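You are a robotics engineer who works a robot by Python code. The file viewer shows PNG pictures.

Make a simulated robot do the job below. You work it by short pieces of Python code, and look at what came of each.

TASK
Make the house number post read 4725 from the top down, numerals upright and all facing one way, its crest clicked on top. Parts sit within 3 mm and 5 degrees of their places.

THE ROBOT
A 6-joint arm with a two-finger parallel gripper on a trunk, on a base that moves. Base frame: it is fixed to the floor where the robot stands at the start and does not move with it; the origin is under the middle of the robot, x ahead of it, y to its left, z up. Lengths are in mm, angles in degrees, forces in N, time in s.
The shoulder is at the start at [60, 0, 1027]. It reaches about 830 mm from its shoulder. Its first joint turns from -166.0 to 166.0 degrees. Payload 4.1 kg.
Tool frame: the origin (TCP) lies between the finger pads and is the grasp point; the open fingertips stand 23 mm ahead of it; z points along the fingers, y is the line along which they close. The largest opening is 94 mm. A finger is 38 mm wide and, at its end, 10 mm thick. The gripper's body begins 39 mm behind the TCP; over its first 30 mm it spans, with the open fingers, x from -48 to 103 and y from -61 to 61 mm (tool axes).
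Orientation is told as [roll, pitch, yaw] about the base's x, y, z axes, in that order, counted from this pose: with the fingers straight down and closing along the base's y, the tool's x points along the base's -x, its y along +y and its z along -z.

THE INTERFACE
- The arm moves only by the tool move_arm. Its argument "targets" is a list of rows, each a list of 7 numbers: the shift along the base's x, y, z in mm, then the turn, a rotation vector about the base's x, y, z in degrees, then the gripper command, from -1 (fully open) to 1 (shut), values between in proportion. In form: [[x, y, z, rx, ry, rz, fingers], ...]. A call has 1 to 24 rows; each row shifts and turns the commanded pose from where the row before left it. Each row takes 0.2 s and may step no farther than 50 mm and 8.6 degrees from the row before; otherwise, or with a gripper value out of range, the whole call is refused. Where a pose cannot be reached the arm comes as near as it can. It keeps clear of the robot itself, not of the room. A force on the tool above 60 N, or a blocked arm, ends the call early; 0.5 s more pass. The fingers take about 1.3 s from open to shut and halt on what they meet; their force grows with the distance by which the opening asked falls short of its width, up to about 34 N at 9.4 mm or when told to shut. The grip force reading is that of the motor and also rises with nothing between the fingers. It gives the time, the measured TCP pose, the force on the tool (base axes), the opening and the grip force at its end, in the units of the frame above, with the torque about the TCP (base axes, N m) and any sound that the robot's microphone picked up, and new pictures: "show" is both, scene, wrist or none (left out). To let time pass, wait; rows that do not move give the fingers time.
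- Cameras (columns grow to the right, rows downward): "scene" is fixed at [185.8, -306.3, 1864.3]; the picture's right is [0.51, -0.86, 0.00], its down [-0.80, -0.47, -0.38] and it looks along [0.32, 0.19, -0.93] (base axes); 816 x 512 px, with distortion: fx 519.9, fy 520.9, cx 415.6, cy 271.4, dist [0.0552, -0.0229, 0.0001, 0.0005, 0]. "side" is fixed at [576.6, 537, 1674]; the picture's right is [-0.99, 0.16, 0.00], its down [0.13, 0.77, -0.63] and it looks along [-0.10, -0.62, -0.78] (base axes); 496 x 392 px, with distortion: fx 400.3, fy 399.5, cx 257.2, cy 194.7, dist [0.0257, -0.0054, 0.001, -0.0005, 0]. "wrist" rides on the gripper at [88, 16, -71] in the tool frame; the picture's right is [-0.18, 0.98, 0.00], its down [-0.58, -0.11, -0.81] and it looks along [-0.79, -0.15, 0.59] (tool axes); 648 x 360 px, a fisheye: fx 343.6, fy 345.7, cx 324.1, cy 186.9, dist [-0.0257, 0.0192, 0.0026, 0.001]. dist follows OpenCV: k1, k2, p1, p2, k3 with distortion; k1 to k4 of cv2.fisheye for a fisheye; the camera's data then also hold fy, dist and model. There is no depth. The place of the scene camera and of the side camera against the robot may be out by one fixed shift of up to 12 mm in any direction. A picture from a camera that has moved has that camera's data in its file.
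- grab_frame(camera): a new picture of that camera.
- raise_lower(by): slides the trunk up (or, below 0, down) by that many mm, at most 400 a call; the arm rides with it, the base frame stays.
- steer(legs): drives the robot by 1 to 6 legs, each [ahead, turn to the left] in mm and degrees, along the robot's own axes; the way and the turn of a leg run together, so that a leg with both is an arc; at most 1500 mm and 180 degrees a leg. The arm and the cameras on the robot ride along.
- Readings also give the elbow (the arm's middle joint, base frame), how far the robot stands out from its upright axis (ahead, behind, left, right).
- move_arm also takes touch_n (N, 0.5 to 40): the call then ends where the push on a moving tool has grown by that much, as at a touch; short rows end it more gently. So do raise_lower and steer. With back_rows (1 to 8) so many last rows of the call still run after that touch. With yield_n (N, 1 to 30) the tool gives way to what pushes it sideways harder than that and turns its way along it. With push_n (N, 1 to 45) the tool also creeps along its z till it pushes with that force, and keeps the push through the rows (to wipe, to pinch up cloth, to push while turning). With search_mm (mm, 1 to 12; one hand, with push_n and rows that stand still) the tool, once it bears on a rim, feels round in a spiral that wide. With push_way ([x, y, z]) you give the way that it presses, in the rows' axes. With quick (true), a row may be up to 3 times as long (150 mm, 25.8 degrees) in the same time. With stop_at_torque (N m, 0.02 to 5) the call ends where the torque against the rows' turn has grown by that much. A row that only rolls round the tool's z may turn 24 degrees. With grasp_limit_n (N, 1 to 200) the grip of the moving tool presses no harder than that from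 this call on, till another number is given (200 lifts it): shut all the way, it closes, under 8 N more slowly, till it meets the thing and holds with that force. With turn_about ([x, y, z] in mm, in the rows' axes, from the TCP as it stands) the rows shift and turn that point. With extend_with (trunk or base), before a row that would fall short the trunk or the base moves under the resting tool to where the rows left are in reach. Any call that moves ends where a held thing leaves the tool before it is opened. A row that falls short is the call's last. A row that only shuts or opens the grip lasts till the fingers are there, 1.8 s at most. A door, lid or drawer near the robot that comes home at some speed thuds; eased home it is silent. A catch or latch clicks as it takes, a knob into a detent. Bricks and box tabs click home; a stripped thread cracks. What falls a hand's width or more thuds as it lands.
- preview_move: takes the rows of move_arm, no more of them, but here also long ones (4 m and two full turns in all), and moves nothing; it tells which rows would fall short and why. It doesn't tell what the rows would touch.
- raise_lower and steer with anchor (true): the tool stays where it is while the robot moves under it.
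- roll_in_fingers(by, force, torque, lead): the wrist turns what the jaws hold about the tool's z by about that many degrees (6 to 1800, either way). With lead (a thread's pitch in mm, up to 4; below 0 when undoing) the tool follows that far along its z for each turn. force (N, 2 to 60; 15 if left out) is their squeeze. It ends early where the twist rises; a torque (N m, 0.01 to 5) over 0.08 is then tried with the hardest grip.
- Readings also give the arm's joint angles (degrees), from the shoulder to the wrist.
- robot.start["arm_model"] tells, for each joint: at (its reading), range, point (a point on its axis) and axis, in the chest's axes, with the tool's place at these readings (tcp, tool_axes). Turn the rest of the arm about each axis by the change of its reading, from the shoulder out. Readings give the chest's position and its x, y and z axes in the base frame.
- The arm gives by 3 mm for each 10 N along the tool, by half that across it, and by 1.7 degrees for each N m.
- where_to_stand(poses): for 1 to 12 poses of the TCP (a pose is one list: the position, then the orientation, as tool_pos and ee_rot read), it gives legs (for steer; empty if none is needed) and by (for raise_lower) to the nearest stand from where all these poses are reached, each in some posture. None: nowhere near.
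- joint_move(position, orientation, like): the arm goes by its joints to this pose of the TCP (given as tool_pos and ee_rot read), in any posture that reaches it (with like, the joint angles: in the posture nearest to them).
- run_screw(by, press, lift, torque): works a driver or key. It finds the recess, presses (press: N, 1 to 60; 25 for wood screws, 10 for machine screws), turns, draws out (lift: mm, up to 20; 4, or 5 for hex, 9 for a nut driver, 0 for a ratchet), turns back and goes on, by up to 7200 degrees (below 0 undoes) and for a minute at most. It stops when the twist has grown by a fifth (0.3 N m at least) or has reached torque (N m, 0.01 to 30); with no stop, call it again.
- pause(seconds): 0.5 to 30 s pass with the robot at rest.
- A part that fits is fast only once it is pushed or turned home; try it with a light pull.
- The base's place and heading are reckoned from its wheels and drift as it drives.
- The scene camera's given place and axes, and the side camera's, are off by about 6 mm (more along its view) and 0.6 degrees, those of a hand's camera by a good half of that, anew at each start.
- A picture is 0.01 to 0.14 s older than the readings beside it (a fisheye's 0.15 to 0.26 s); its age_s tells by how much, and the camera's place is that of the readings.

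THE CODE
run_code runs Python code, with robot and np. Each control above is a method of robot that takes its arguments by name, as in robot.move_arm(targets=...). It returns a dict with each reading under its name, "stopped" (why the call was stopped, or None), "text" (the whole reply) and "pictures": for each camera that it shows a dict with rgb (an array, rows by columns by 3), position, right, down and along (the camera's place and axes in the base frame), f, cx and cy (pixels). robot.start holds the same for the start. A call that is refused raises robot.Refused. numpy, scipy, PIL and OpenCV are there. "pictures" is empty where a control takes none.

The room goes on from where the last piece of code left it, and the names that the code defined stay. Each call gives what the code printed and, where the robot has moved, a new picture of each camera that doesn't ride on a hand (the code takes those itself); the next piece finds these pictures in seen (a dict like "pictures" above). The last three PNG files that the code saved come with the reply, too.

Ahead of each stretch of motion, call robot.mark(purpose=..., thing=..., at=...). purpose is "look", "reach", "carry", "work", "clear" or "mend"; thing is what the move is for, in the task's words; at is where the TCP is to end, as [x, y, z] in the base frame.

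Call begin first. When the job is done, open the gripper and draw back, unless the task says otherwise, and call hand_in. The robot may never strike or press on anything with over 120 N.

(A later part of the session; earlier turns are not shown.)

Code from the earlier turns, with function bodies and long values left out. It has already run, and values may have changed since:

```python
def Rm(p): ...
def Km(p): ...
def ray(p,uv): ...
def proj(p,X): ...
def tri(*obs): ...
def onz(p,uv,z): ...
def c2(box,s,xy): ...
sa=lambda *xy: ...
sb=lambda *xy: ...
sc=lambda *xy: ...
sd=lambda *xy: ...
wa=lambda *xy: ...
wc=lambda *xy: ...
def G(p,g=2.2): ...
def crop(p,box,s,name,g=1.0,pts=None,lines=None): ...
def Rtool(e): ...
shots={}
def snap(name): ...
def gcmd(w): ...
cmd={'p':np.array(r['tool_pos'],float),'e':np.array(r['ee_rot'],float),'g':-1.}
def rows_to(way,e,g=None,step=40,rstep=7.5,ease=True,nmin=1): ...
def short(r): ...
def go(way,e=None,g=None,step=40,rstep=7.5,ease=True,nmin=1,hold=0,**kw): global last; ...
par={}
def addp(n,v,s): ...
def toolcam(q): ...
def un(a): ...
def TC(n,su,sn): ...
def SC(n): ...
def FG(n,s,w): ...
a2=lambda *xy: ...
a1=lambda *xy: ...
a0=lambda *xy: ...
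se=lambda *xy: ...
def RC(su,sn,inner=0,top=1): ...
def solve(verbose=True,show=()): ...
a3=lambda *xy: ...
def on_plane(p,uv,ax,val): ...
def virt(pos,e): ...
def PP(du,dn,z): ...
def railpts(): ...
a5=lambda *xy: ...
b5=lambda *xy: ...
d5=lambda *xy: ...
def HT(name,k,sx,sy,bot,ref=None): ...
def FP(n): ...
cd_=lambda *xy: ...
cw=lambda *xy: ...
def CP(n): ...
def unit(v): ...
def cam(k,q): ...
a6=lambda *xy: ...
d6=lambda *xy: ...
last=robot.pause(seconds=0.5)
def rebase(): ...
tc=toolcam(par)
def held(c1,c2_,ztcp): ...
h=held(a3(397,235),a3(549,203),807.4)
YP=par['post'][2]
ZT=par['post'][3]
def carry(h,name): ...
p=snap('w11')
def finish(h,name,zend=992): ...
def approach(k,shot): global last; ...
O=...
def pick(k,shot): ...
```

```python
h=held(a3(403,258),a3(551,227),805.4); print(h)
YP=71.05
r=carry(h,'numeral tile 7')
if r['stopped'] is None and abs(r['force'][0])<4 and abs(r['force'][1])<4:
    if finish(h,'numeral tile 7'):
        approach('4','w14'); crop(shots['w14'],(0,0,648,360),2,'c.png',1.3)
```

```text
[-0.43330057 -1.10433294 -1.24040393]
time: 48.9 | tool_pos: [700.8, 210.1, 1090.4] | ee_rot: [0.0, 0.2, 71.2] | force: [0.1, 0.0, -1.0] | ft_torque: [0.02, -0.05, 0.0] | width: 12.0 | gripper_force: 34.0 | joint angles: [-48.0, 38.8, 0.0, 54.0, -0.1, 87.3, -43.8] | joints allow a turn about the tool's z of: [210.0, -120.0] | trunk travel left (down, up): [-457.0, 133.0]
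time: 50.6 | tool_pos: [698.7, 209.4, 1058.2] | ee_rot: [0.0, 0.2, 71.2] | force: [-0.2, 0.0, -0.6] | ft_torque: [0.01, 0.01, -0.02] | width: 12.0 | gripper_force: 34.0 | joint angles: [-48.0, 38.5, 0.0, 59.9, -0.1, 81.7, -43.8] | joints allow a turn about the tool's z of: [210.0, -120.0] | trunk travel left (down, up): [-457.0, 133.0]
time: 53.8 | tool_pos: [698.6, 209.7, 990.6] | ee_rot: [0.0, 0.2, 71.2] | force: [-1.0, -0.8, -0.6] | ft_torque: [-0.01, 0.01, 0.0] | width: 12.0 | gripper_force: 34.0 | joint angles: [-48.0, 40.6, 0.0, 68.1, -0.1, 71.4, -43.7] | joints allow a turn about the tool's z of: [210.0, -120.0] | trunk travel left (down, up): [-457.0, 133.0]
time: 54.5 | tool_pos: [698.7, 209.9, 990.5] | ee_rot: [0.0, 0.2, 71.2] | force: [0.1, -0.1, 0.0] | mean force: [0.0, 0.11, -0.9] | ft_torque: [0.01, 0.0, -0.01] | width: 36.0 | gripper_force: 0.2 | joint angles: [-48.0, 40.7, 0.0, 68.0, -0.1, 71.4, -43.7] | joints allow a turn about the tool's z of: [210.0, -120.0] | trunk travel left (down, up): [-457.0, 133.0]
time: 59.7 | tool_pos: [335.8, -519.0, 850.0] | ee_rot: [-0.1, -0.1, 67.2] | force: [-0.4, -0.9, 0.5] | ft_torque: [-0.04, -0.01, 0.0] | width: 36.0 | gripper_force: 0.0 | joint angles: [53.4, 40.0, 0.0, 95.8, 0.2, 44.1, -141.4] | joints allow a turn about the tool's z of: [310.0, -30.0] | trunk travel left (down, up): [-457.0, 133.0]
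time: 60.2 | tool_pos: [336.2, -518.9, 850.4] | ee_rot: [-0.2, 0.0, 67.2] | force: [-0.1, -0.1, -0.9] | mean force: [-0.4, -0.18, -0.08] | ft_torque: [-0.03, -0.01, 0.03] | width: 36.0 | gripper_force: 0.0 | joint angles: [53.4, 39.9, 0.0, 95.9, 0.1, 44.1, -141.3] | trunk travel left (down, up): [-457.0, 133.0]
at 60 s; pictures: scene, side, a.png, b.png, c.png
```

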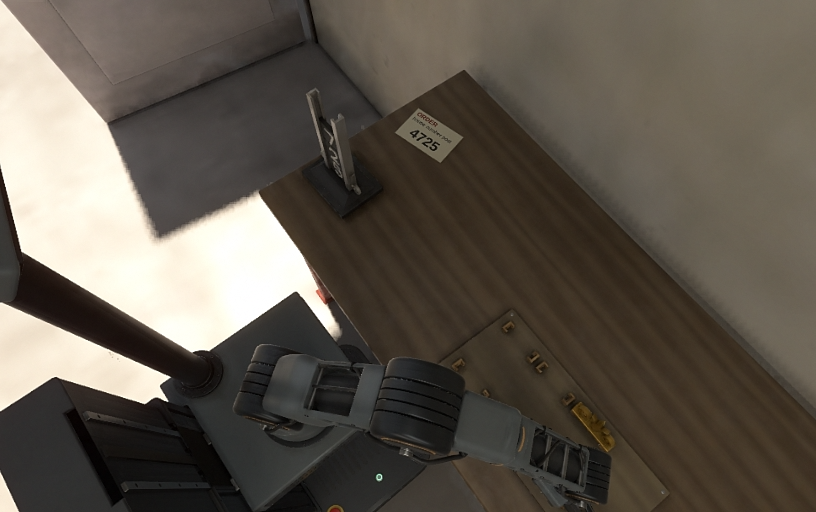

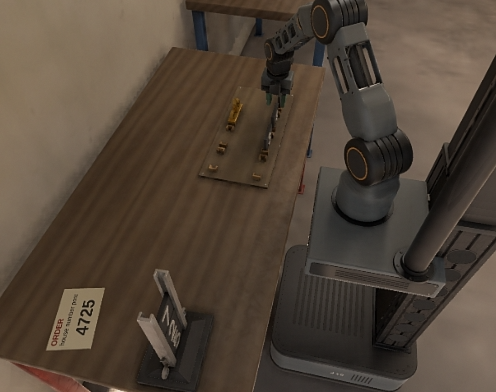

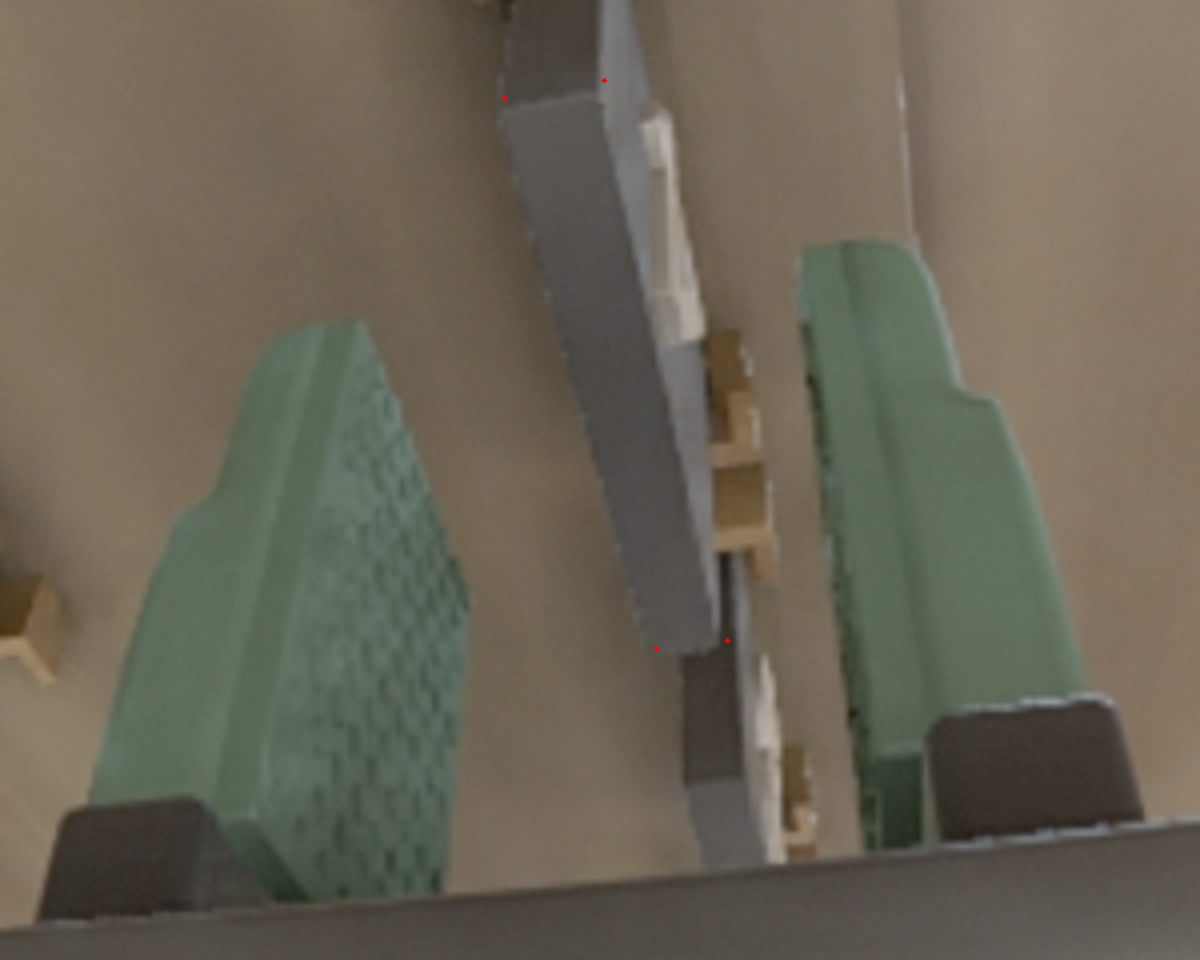

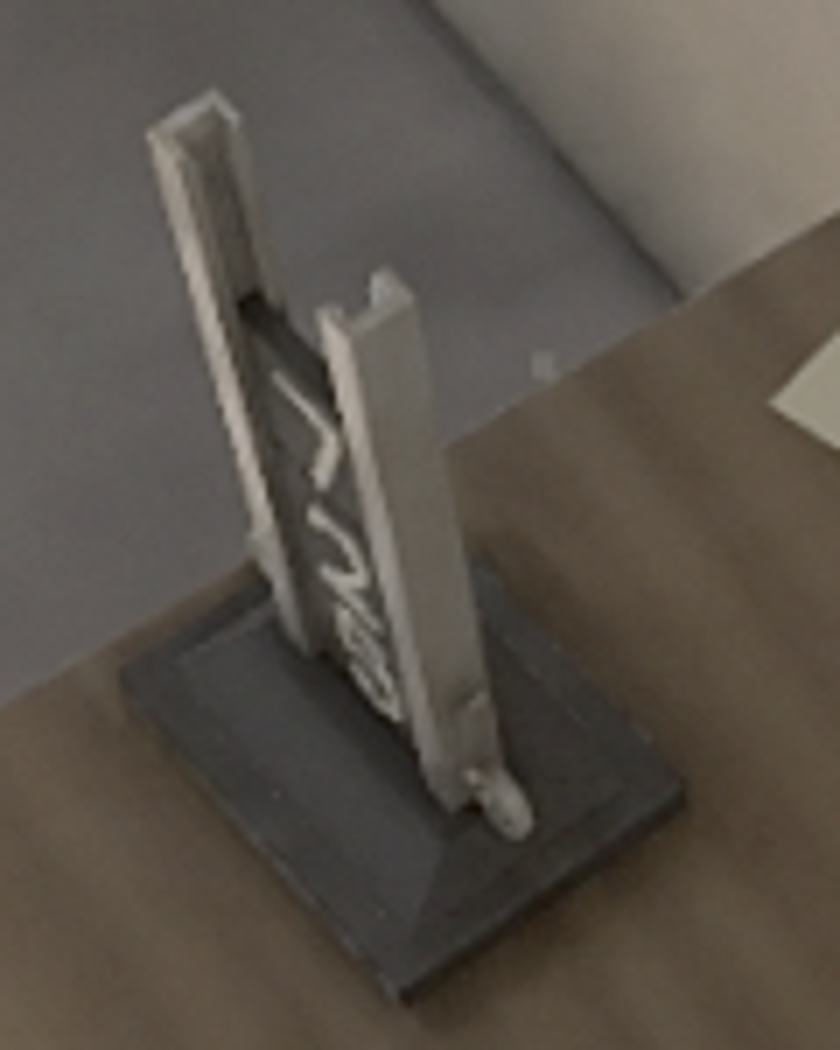

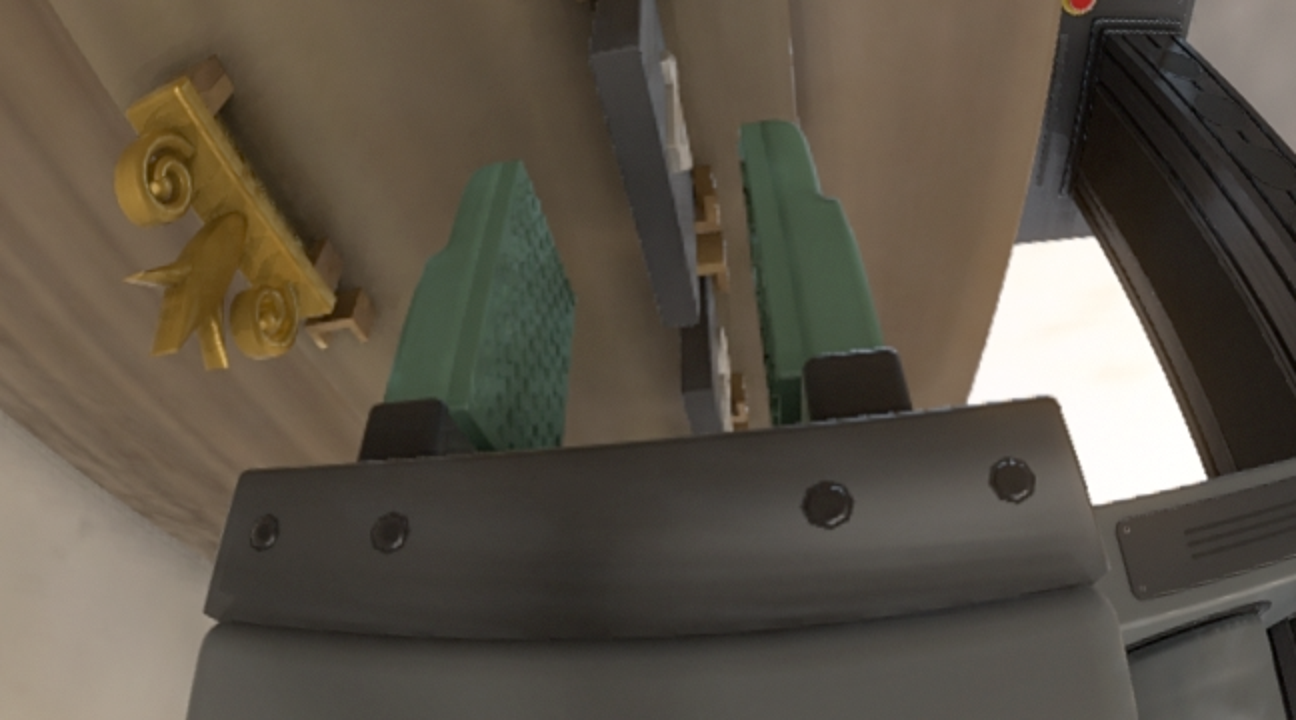

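```python
O+=[('w14',TC('4',-1,1),a3(501,112),.5),('w14',TC('4',-1,-1),a3(599,93),.5),('w14',TC('4',1,1),a3(646,657),.7),('w14',TC('4',1,-1),a3(716,648),.5),('w14',TC('3',-1,1),a3(686,785),.5),('w14',TC('3',-1,-1),a3(744,778),.5)]
solve(False,('mount','tile','post','t4'))
pick('4','w15'); addp('nw15',[0]*6,[.6]*3+[.1]*3)
crop(shots['w14'],(45,15,195,195),7,'b.png',1.3); crop(shots['w15'],(0,40,190,240),6,'c.png',1.3)
```

```text
cost 76.953929372034 144
mount [-5.64 -0.26 -1.86  0.23  0.15  0.12] +- [0.69 0.23 0.96 0.08 0.1  0.09]
tile [ 79.33   9.28 806.64] +- [0.24 0.09 1.07]
t4 [ 342.72 -505.84   67.03] +- [0.59 0.67 0.22]
post [ 700.07  210.96   71.31 1023.59  769.03] +- [0.55 0.76 0.18 1.03 2.21]
  out w2 t5(1, 1) [0.8 0.4]
  out w2 t3(-1, 1) [-1.8 -0.2]
  out w1 t5(1, -1) [0.4 1. ]
  out w1 t7(-1, -1) [ 1.5 -0.5]
  out w0 t5(1, 1) [0. 1.]
  out w0 t3(-1, 1) [-1.  -0.5]
time: 61.3 | tool_pos: [341.8, -507.2, 804.6] | ee_rot: [-0.2, 0.1, 67.2] | force: [-0.1, 0.4, -0.1] | ft_torque: [-0.05, -0.01, -0.01] | width: 36.0 | gripper_force: 0.0 | joint angles: [52.4, 44.3, 0.0, 97.8, 0.2, 37.7, -140.3] | joints allow a turn about the tool's z of: [310.0, -30.0] | trunk travel left (down, up): [-457.0, 133.0]
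time: 62.2 | tool_pos: [341.7, -507.1, 804.5] | ee_rot: [-0.2, 0.1, 67.2] | force: [-0.1, 0.2, -0.4] | mean force: [0.26, 0.04, -0.01] | ft_torque: [-0.02, 0.01, 0.01] | width: 12.1 | gripper_force: 33.8 | joint angles: [52.4, 44.3, 0.0, 97.8, 0.1, 37.7, -140.3] | joints allow a turn about the tool's z of: [310.0, -30.0] | trunk travel left (down, up): [-457.0, 133.0]
at 62 s; pictures: scene, side, a.png, b.png, c.png
```

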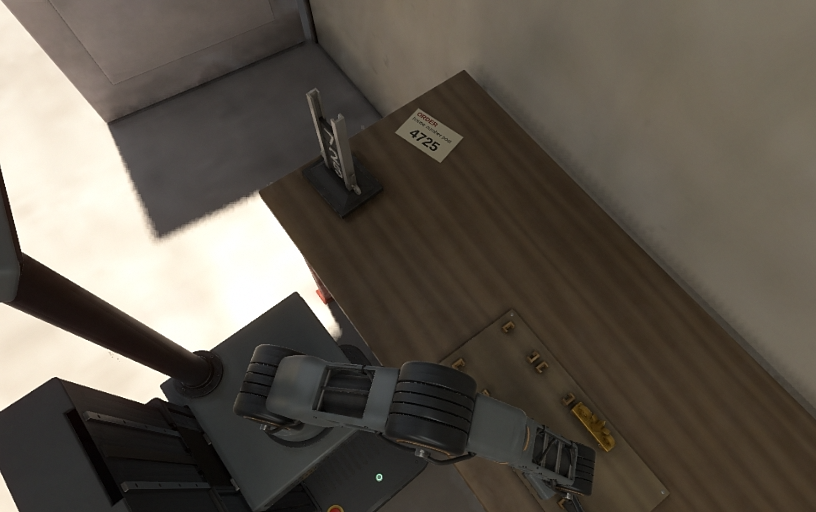

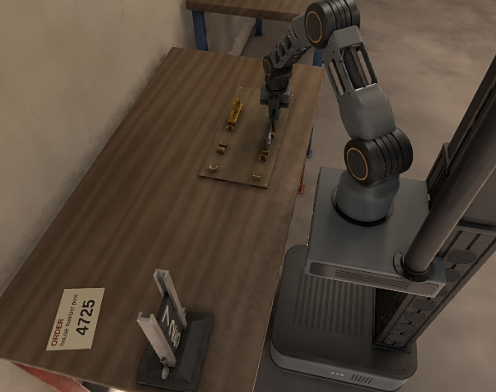

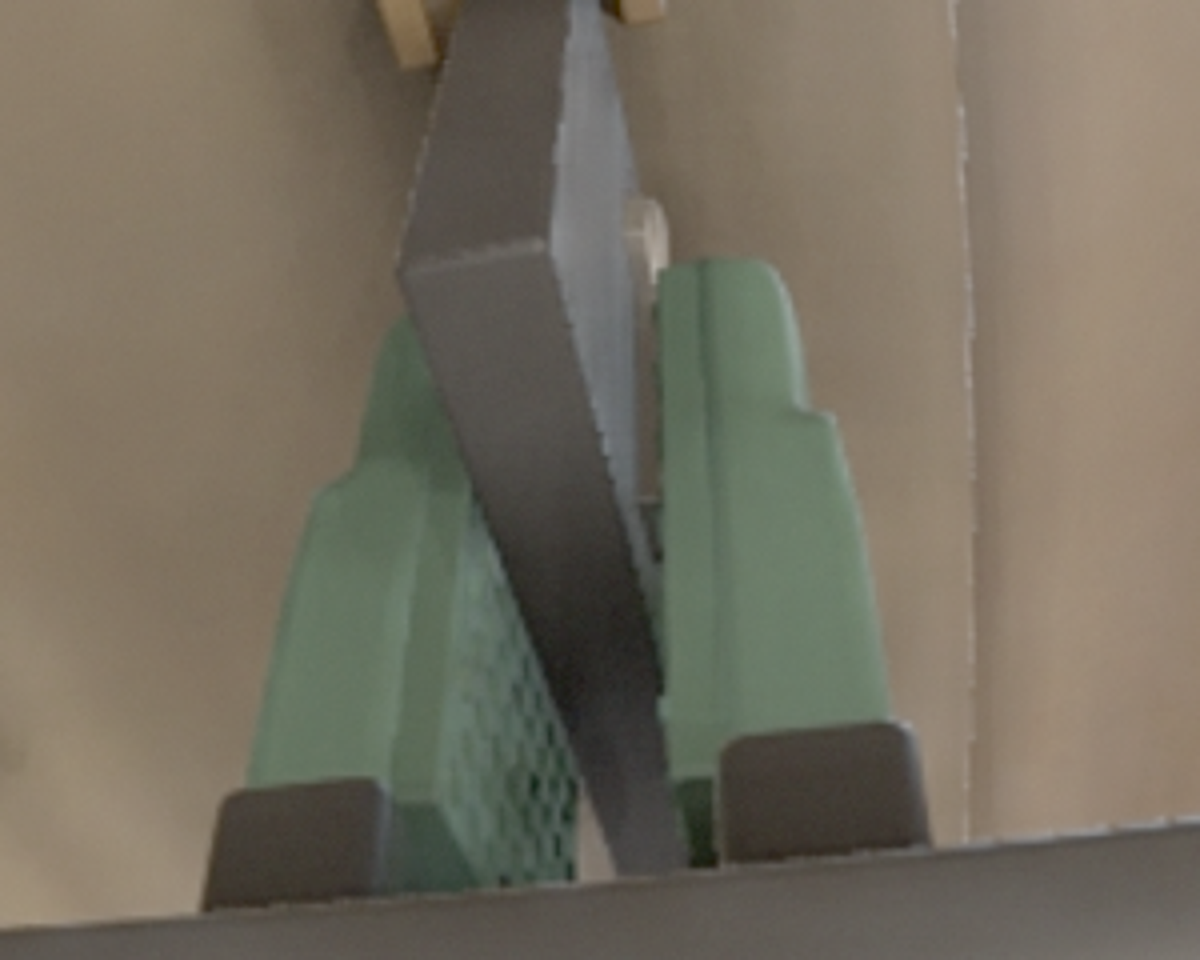

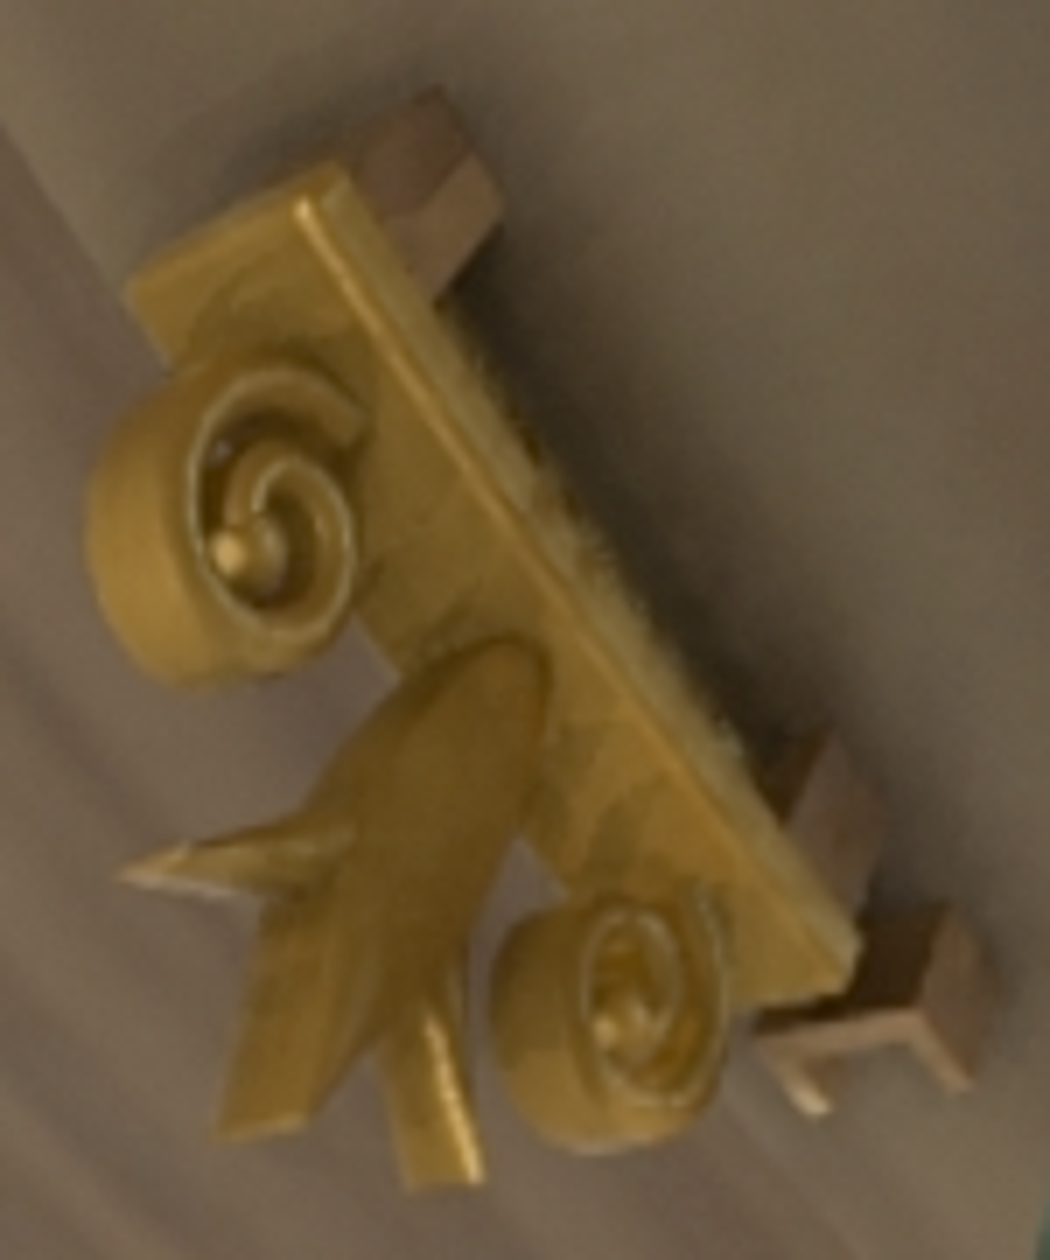

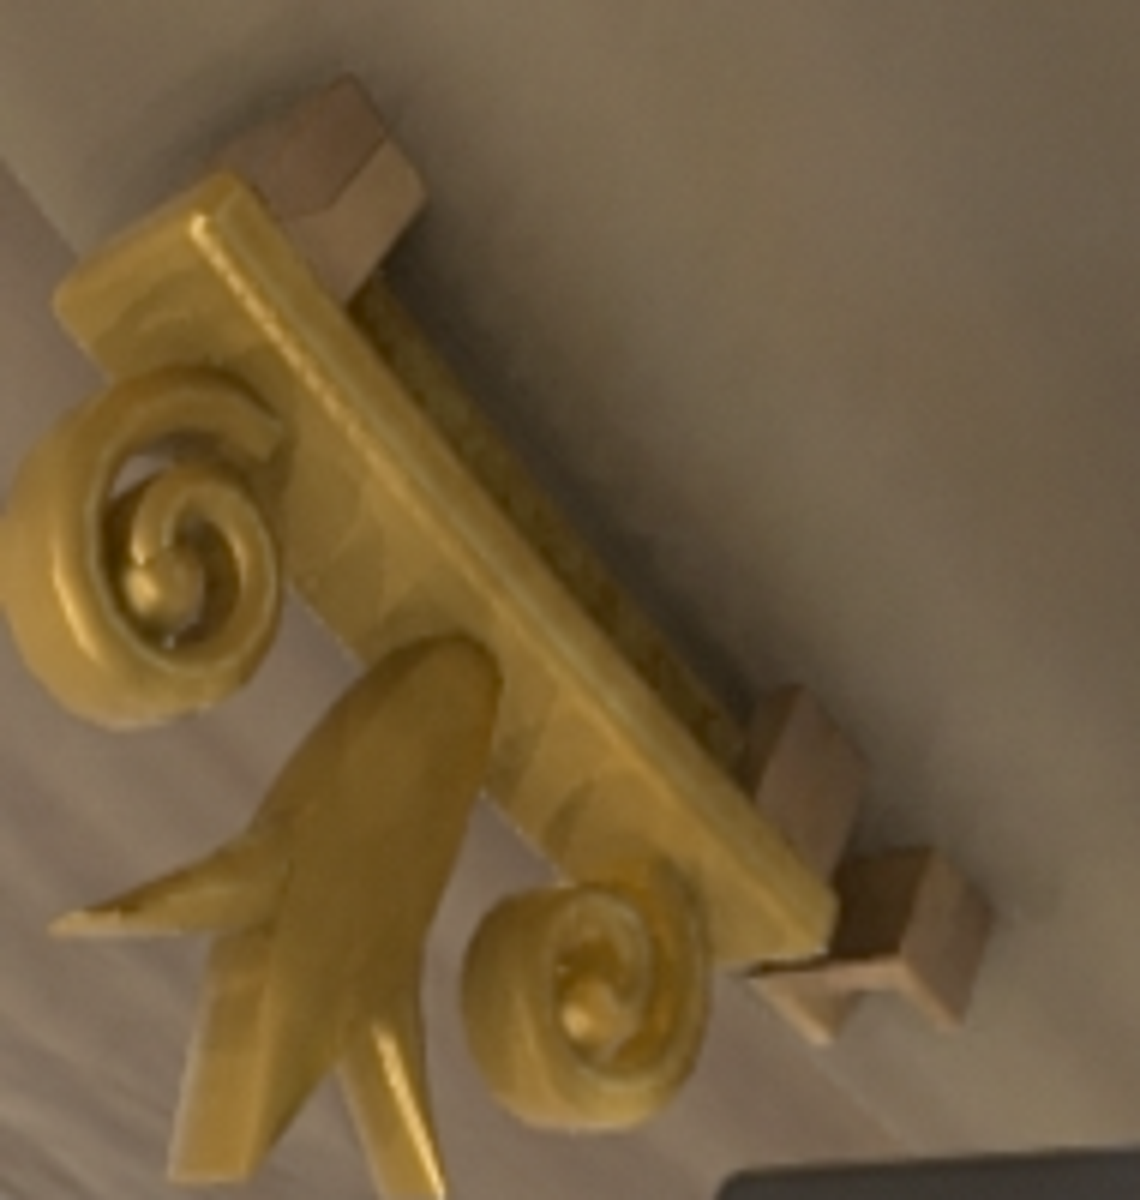

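```python
h=held(a3(396,273),a3(549,240),804.5); print(h)
r=carry(h,'numeral tile 4')
if r['stopped'] is None and abs(r['force'][0])<4 and abs(r['force'][1])<4:
    r=go([PP(h[0],h[1],1016)],step=16,ease=False,touch_n=6)
    if r['stopped'] is None: r=go([PP(h[0],h[1],998)],step=2.5,ease=False,touch_n=4)
p=snap('w16'); crop(p,(170,0,470,240),4,'a.png',1.5)
crop(shots['w1'],(105,0,245,115),8,'b.png',1.3)
```

```text
[-0.84370563 -1.41838803 -2.13854589]
time: 67.6 | tool_pos: [698.2, 210.3, 1089.8] | ee_rot: [-0.1, 0.3, 71.2] | force: [0.6, 0.3, -0.5] | ft_torque: [0.02, 0.0, -0.03] | width: 12.1 | gripper_force: 33.8 | joint angles: [-48.1, 38.4, 0.0, 55.0, -0.2, 86.8, -43.7] | joints allow a turn about the tool's z of: [210.0, -120.0] | trunk travel left (down, up): [-457.0, 133.0]
time: 69.2 | tool_pos: [698.1, 209.1, 1057.3] | ee_rot: [-0.1, 0.1, 71.2] | force: [3.5, 2.1, -0.4] | ft_torque: [0.04, -0.09, -0.08] | width: 12.1 | gripper_force: 33.6 | joint angles: [-48.0, 38.1, 0.0, 60.7, -0.1, 81.2, -43.6] | joints allow a turn about the tool's z of: [210.0, -120.0] | trunk travel left (down, up): [-457.0, 133.0]
time: 71.3 | tool_pos: [697.1, 209.6, 1013.5] | ee_rot: [0.0, 0.1, 71.2] | force: [1.2, 1.3, -1.3] | ft_torque: [-0.04, 0.0, -0.06] | width: 12.1 | gripper_force: 34.0 | joint angles: [-48.0, 39.3, 0.0, 66.2, 0.0, 74.6, -43.7] | joints allow a turn about the tool's z of: [210.0, -120.0] | trunk travel left (down, up): [-457.0, 133.0]
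time: 72.9 | tool_pos: [697.6, 209.0, 1008.1] | ee_rot: [0.0, 0.1, 71.2] | force: [-0.4, -0.4, -0.3] | ft_torque: [0.0, -0.01, 0.02] | width: 12.1 | gripper_force: 34.3 | joint angles: [-48.0, 39.7, 0.0, 66.6, -0.1, 73.8, -43.8] | joints allow a turn about the tool's z of: [210.0, -120.0] | trunk travel left (down, up): [-457.0, 133.0] | stopped in row 5: the force on the tool changed by as much as was asked; the commanded pose now lies on the row's line, as far along as the tool got
at 73 s; pictures: scene, side, a.png, b.png
```

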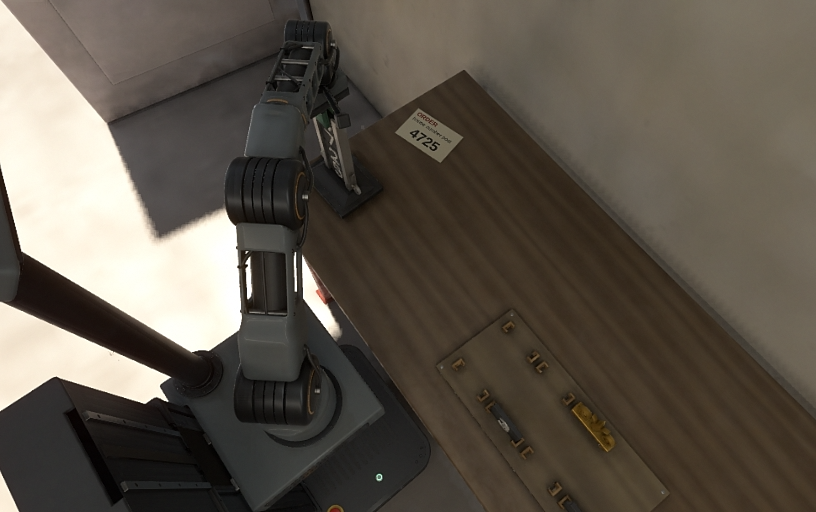

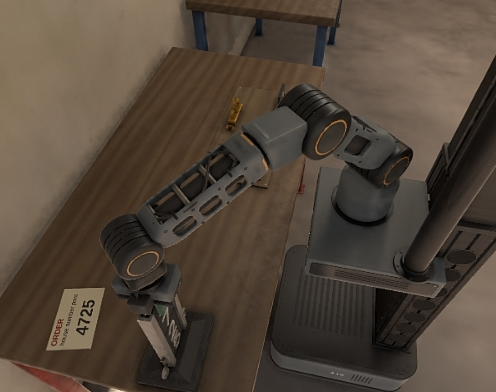

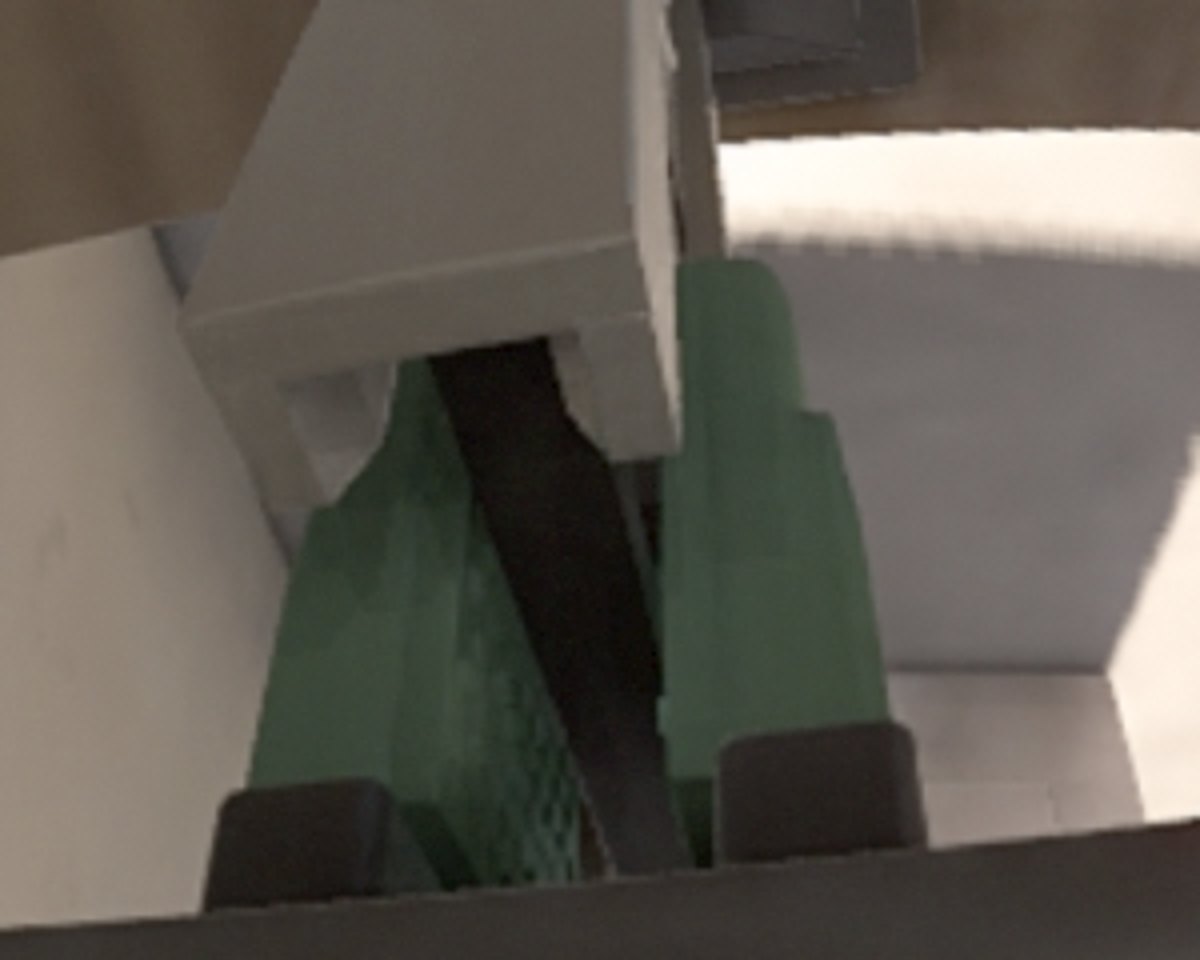

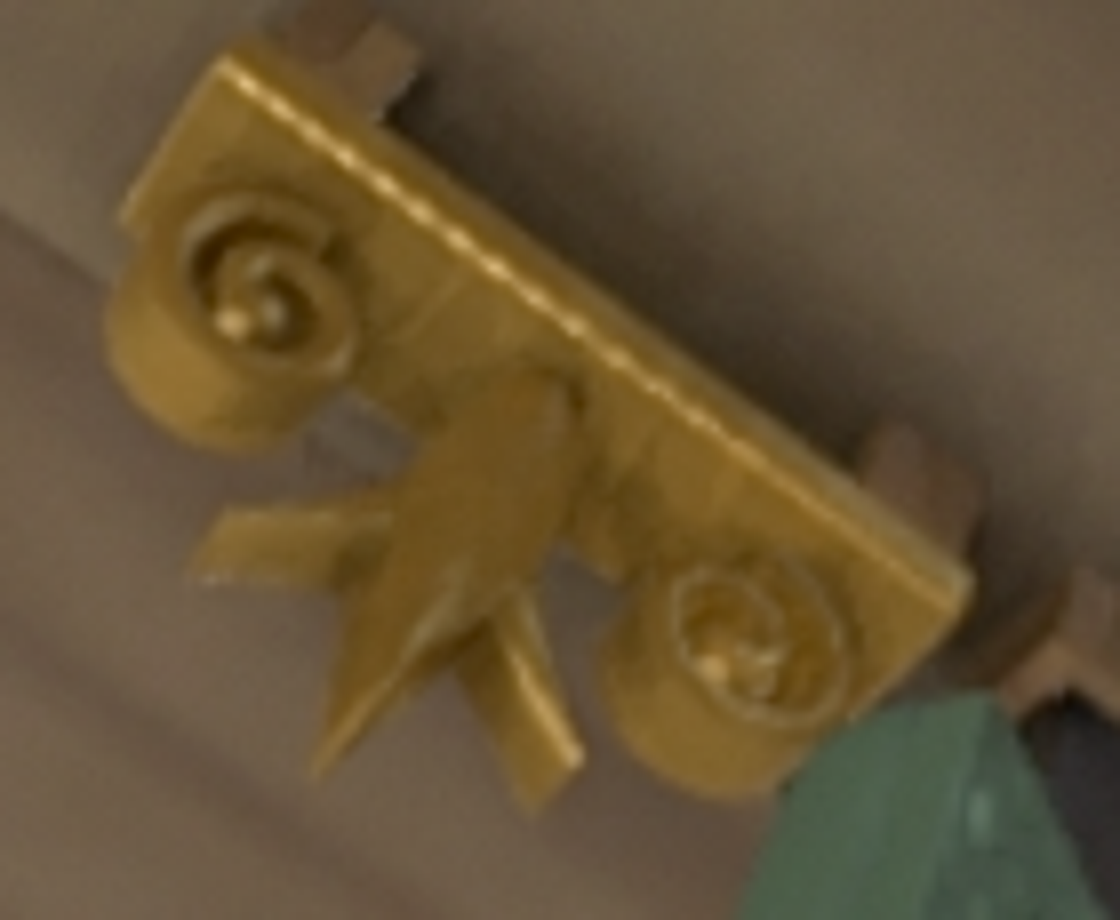

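```python
cmd['p']=PP(h[0],h[1],1008.1); cmd['e']=np.array([0,0,YP])
addp('cr',[470,-560,67,775],[20,20,2,20]); addp('crd',[104,28,6,55,10],[10,8,4,20,5])
def CR(su,sn,lev):
    def f(q):
        t=q['cr']; d=q['crd']; uu,nn=un(t[2]); c=np.array([t[0],t[1],t[3]])
        if lev=='tip': return c+[0,0,d[3]]+sn*nn*d[4]/2
        return c+su*uu*d[0]/2+sn*nn*d[1]/2-np.array([0,0,d[2]*lev])
    f.n=f'cr{su,sn,lev}'; return f
c14=lambda *xy:c2((45,15),7,xy); c15=lambda *xy:c2((0,40),6,xy); c1=lambda *xy:c2((105,0),8,xy)
O+=[('w14',CR(-1,1,0),c14(118,297),.8),('w14',CR(-1,-1,0),c14(299,208),.8),('w14',CR(-1,-1,1),c14(338,156),.8),('w14',CR(1,-1,0),c14(847,992),.8),('w14',CR(1,-1,1),c14(865,935),.8),('w14',CR(0,1,'tip'),c14(218,1141),.6),('w14',CR(0,-1,'tip'),c14(306,1129),.6),
 ('w15',CR(-1,1,0),c15(46,305),.8),('w15',CR(-1,-1,0),c15(197,223),.8),('w15',CR(-1,-1,1),c15(230,164),.8),('w15',CR(1,-1,0),c15(828,952),.8),('w15',CR(1,-1,1),c15(839,900),.8),('w15',CR(0,1,'tip'),c15(168,1180),.6),('w15',CR(0,-1,'tip'),c15(249,1184),.6),
 ('w1',CR(-1,1,0),c1(115,218),.8),('w1',CR(-1,-1,0),c1(221,60),.8),('w1',CR(1,-1,0),c1(958,614),.8),('w1',CR(1,-1,1),c1(978,578),.8),('w1',CR(0,1,'tip'),c1(312,786),.8),
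 ('S',CR(1,-1,0),se(653,838),.6),('S',CR(-1,-1,0),se(941,1174),.6),('S',CR(1,1,0),se(728,773),.6),('w0',CR(-1,-1,0),a0(459,437),.7),('w0',CR(1,-1,0),a0(699,418),.7)]
addp('nw16',[0]*6,[.6]*3+[.1]*3)
O+=[('w16',RC(-1,1),a3(177,326),.6),('w16',RC(-1,-1),a3(633,234),.5),('w16',RC(-1,-1,1),a3(680,453),.5)]
solve(False,('mount','tile','post','rail','cr','crd','sz','nw16'))
t=par['cr']; uu,nn=un(t[2]); c0=np.r_[t[:2],t[3]]
def onplane_n(k,uv,off):
    p=cam(k,par); d=ray(p,uv); s=((c0+off*nn-p['position'])@nn)/(d@nn); X=p['position']+s*d-c0; return np.array([X@uu,X@nn,X[2]]).round(1)
def tri_l(*ob):
    X,e=tri(*[(cam(k,par),uv) for k,uv in ob]); X=X-c0; return np.array([X@uu,X@nn,X[2]]).round(1),e
print('ball near',tri_l(('w14',c14(245,550)),('w15',c15(160,588)),('w1',c1(247,312))))
print('ball far',tri_l(('w14',c14(618,1022)),('w15',c15(596,1012)),('w1',c1(726,660))))
print('side leaf far tip front',tri_l(('w14',c14(484,1185)),('w1',c1(584,763))),'back',tri_l(('w14',c14(405,1190)),('w1',c1(532,814))))
print('leaf foot front',tri_l(('w14',c14(530,640)),('w15',c15(478,640)),('w1',c1(562,378))))
print('tongue low edge',onplane_n('w15',c15(385,268),-4.6),onplane_n('w15',c15(748,735),-4.6))
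print('holder foot',tri_l(('w14',c14(440,85)),('w15',c15(348,70))),tri_l(('w14',c14(503,210)),('w15',c15(428,195))))
```

```text
cost 96.08135509961858 171
mount [-5.5  -0.19 -1.69  0.25  0.1   0.15] +- [0.66 0.22 0.95 0.08 0.08 0.09]
tile [ 79.4    9.27 806.57] +- [0.23 0.09 1.03]
sz [747.7] +- [1.13]
post [ 700.17  210.67   71.27 1023.96  769.97] +- [0.51 0.74 0.17 1.01 2.15]
rail [95.52 23.83 14.  ] +- [0.49 0.19 0.14]
cr [ 472.26 -560.1    67.51  770.62] +- [0.92 0.71 0.28 1.26]
crd [100.97  24.55   7.1   54.98  13.02] +- [0.52 0.53 0.41 0.43 0.66]
nw16 [-0.48  0.85 -0.68 -0.    0.03  0.01] +- [0.37 0.39 0.5  0.1  0.1  0.1 ]
  out w2 t5(1, 1) [0.9 0.4]
  out w2 t3(-1, 1) [-1.9 -0.2]
  out w1 t5(1, -1) [0.5 1.1]
  out w1 t7(-1, -1) [ 1.5 -0.5]
  out w0 t5(1, 1) [0.1 1. ]
  out w0 t3(-1, 1) [-1.  -0.3]
  out w14 cr(0, 1, 'tip') [-1.3  0.6]
ball near (array([-31.5,  -4.9,  20.1]), [array([0.5, 0.1]), array([-0.3, -0.2]), array([-0.2,  0.2])])
ball far (array([30.5, -3.6, 19. ]), [array([0.6, 0.2]), array([-0.7, -0.3]), array([-0.1,  0.1])])
side leaf far tip front (array([21.1, -5.5, 45.2]), [array([ 0.1, -0.1]), array([-0.1,  0.1])]) back (array([20.7,  4.8, 44.5]), [array([ 0.6, -0.2]), array([-0.4,  0.3])])
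leaf foot front (array([-0.3, -3.7, -1.9]), [array([0.3, 0.5]), array([ 0.3, -0.6]), array([-0.5,  0.1])])
tongue low edge [-30.8  -4.6 -19.8] [ 35.3  -4.6 -18.8]
holder foot (array([-48.4, -12.7, -22.8]), [array([-0.1, -0.2]), array([0.1, 0.3])]) (array([-33.8, -10.2, -24.4]), [array([0., 0.]), array([-0.1, -0.1])])
at 73 s; pictures: none, as the robot has not moved
```

```python
robot.mark(purpose='clear',thing='numeral tile 4',at=PP(h[0],h[1],1075).tolist())
go([cmd['p']],None,gcmd(36))
t=par['cr']; ur,nr=un(67.2); T=np.r_[t[:2],0]; p0=cmd['p'].copy(); p0[2]=1120
robot.mark(purpose='reach',thing='crest',at=[t[0],t[1],796])
go([p0,PP(-200,-20,1080),T-14*ur+[0,0,940],T-14*ur+[0,0,862]],[0,0,67.1],gcmd(36),step=45)
last=robot.pause(seconds=0.5); print(short(last))
snap('w17'); addp('nw17',[0]*6,[.6]*3+[.1]*3)
crop(cam('w17',par),(170,0,470,240),4,'a.png',1.5,pts=[CR(a,b,0)(par) for a in (-1,1) for b in (-1,1)]+[CR(0,b,'tip')(par) for b in (-1,1)])
crop(robot.grab_frame(camera='scene')['pictures']['scene'],(285,75,405,225),7,'b.png',1.5)
```

```text
time: 73.8 | tool_pos: [697.7, 209.1, 1008.0] | ee_rot: [0.0, 0.1, 71.2] | force: [0.4, 0.1, 0.5] | mean force: [-0.08, 0.14, -0.39] | ft_torque: [0.03, 0.01, 0.01] | width: 36.6 | gripper_force: 0.0 | joint angles: [-48.1, 39.7, 0.0, 66.6, -0.1, 73.8, -43.7] | joints allow a turn about the tool's z of: [210.0, -120.0] | trunk travel left (down, up): [-457.0, 133.0]
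time: 79.0 | tool_pos: [466.1, -573.2, 861.4] | ee_rot: [0.1, 0.0, 67.3] | force: [0.8, 0.8, -0.2] | ft_torque: [0.02, 0.02, -0.01] | width: 36.6 | gripper_force: 0.1 | joint angles: [42.7, 55.8, 0.0, 63.8, 0.0, 60.6, -130.5] | joints allow a turn about the tool's z of: [300.0, -40.0] | trunk travel left (down, up): [-457.0, 133.0]
time: 79.5 | tool_pos: [466.4, -573.2, 861.6] | ee_rot: [0.0, 0.0, 67.3] | force: [0.4, 1.3, 0.5] | mean force: [0.23, -0.21, -0.3] | ft_torque: [0.03, 0.04, -0.01] | width: 36.6 | gripper_force: 0.0 | joint angles: [42.6, 55.8, 0.0, 63.8, 0.0, 60.6, -130.5] | trunk travel left (down, up): [-457.0, 133.0]
at 79 s; pictures: scene, side, a.png, b.png
```

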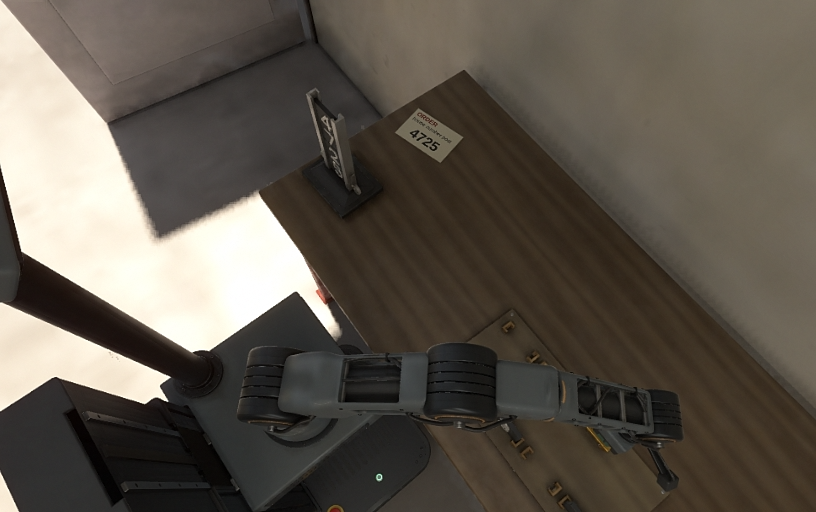

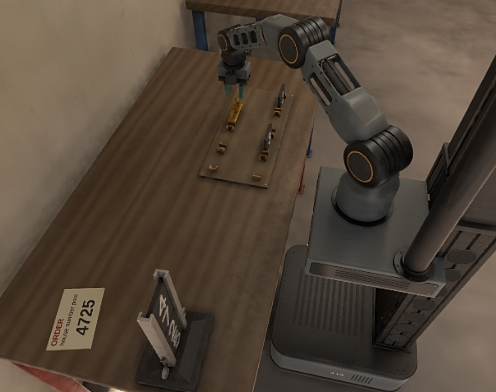

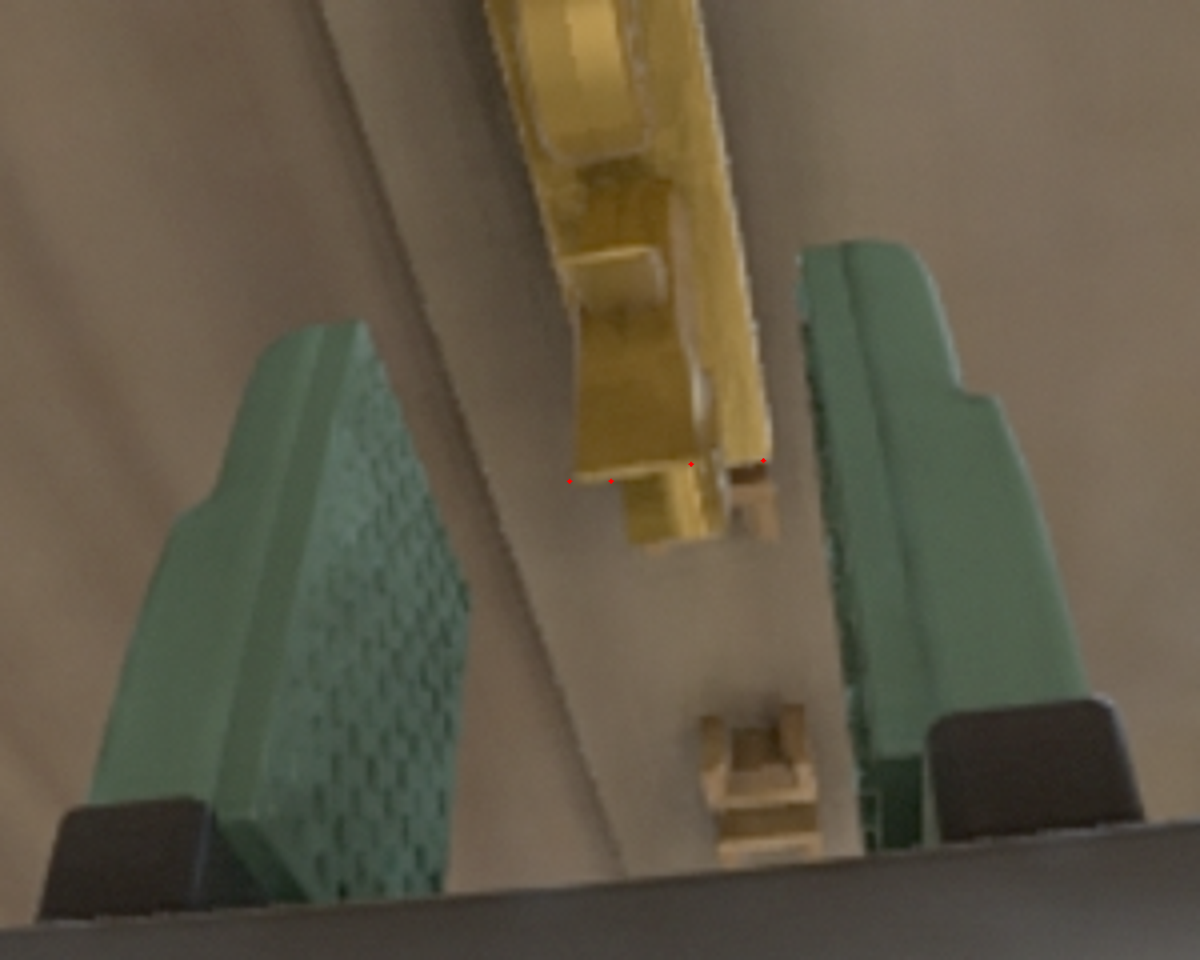

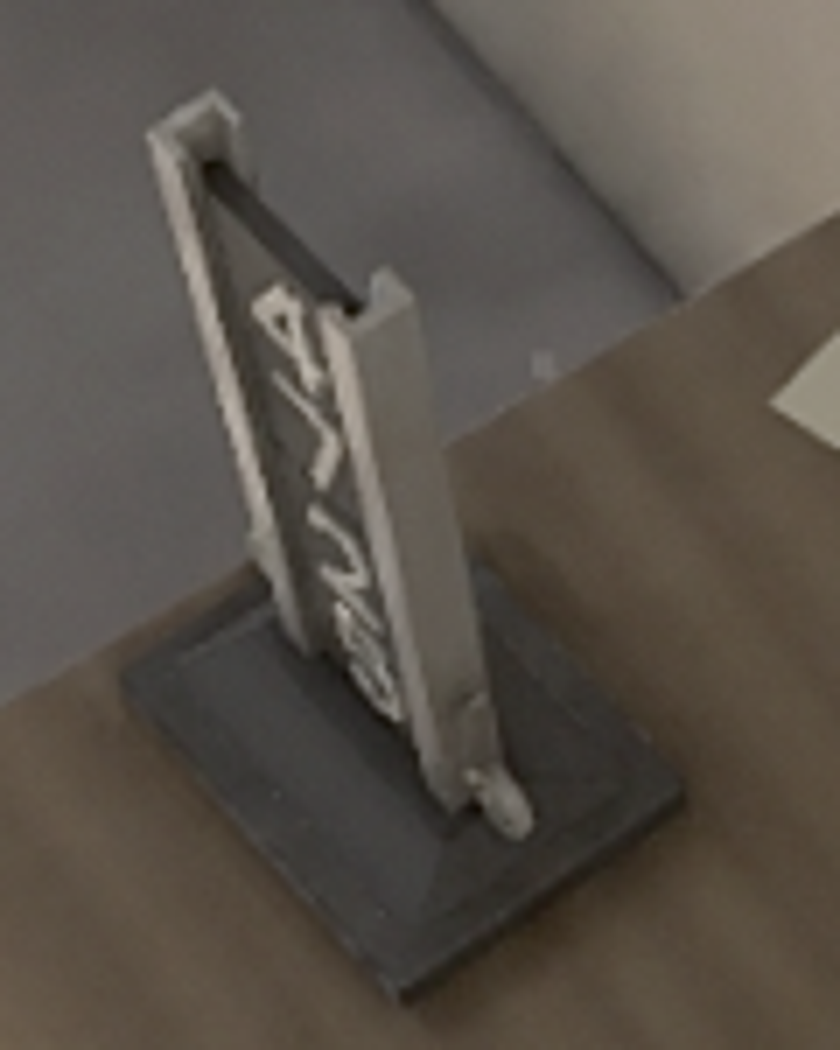

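```python
O+=[('w17',CR(0,1,'tip'),a3(574,481),.6),('w17',CR(0,-1,'tip'),a3(697,463),.7),('w17',CR(1,-1,0),a3(768,461),.8)]
solve(False,('cr','crd','post'))
t=par['cr']; T=np.r_[t[:2],0]
go([T+[0,0,846],T+[0,0,798.5]],[0,0,67.1],None,step=25)
go([cmd['p']],None,1.0)
p=snap('w18'); addp('nw18',[0]*6,[.6]*3+[.1]*3)
crop(cam('w18',par),(170,0,470,240),4,'a.png',1.5,pts=[CR(a,b,0)(par) for a in (-1,1) for b in (-1,1)]+[CR(0,b,'tip')(par) for b in (-1,1)])
```

```text
cost 96.37164587163598 174
post [ 700.16  210.62   71.27 1023.97  769.99] +- [0.51 0.73 0.17 1.01 2.15]
cr [ 471.89 -560.09   67.52  770.91] +- [0.66 0.69 0.26 1.16]
crd [100.83  24.55   7.09  54.85  13.12] +- [0.45 0.49 0.4  0.36 0.34]
  out w2 t5(1, 1) [0.9 0.4]
  out w2 t3(-1, 1) [-1.9 -0.2]
  out w1 t5(1, -1) [0.5 1.1]
  out w1 t7(-1, -1) [ 1.5 -0.5]
  out w0 t5(1, 1) [0.1 1. ]
  out w0 t3(-1, 1) [-1.  -0.3]
  out w14 cr(0, 1, 'tip') [-1.3  0.6]
time: 80.6 | tool_pos: [470.3, -561.0, 798.1] | ee_rot: [0.1, 0.0, 67.3] | force: [0.1, -0.4, -0.5] | ft_torque: [0.01, 0.02, -0.02] | width: 36.6 | gripper_force: 0.1 | joint angles: [41.6, 60.8, 0.0, 66.2, 0.0, 53.2, -129.4] | joints allow a turn about the tool's z of: [300.0, -40.0] | trunk travel left (down, up): [-457.0, 133.0]
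time: 81.6 | tool_pos: [470.3, -561.0, 798.2] | ee_rot: [0.0, 0.0, 67.3] | force: [-0.1, -0.3, 1.1] | mean force: [0.22, 0.32, 0.15] | ft_torque: [0.0, -0.04, 0.0] | width: 13.7 | gripper_force: 34.0 | joint angles: [41.6, 60.8, 0.0, 66.2, 0.0, 53.2, -129.5] | joints allow a turn about the tool's z of: [300.0, -40.0] | trunk travel left (down, up): [-457.0, 133.0]
at 82 s; pictures: scene, side, a.png
```

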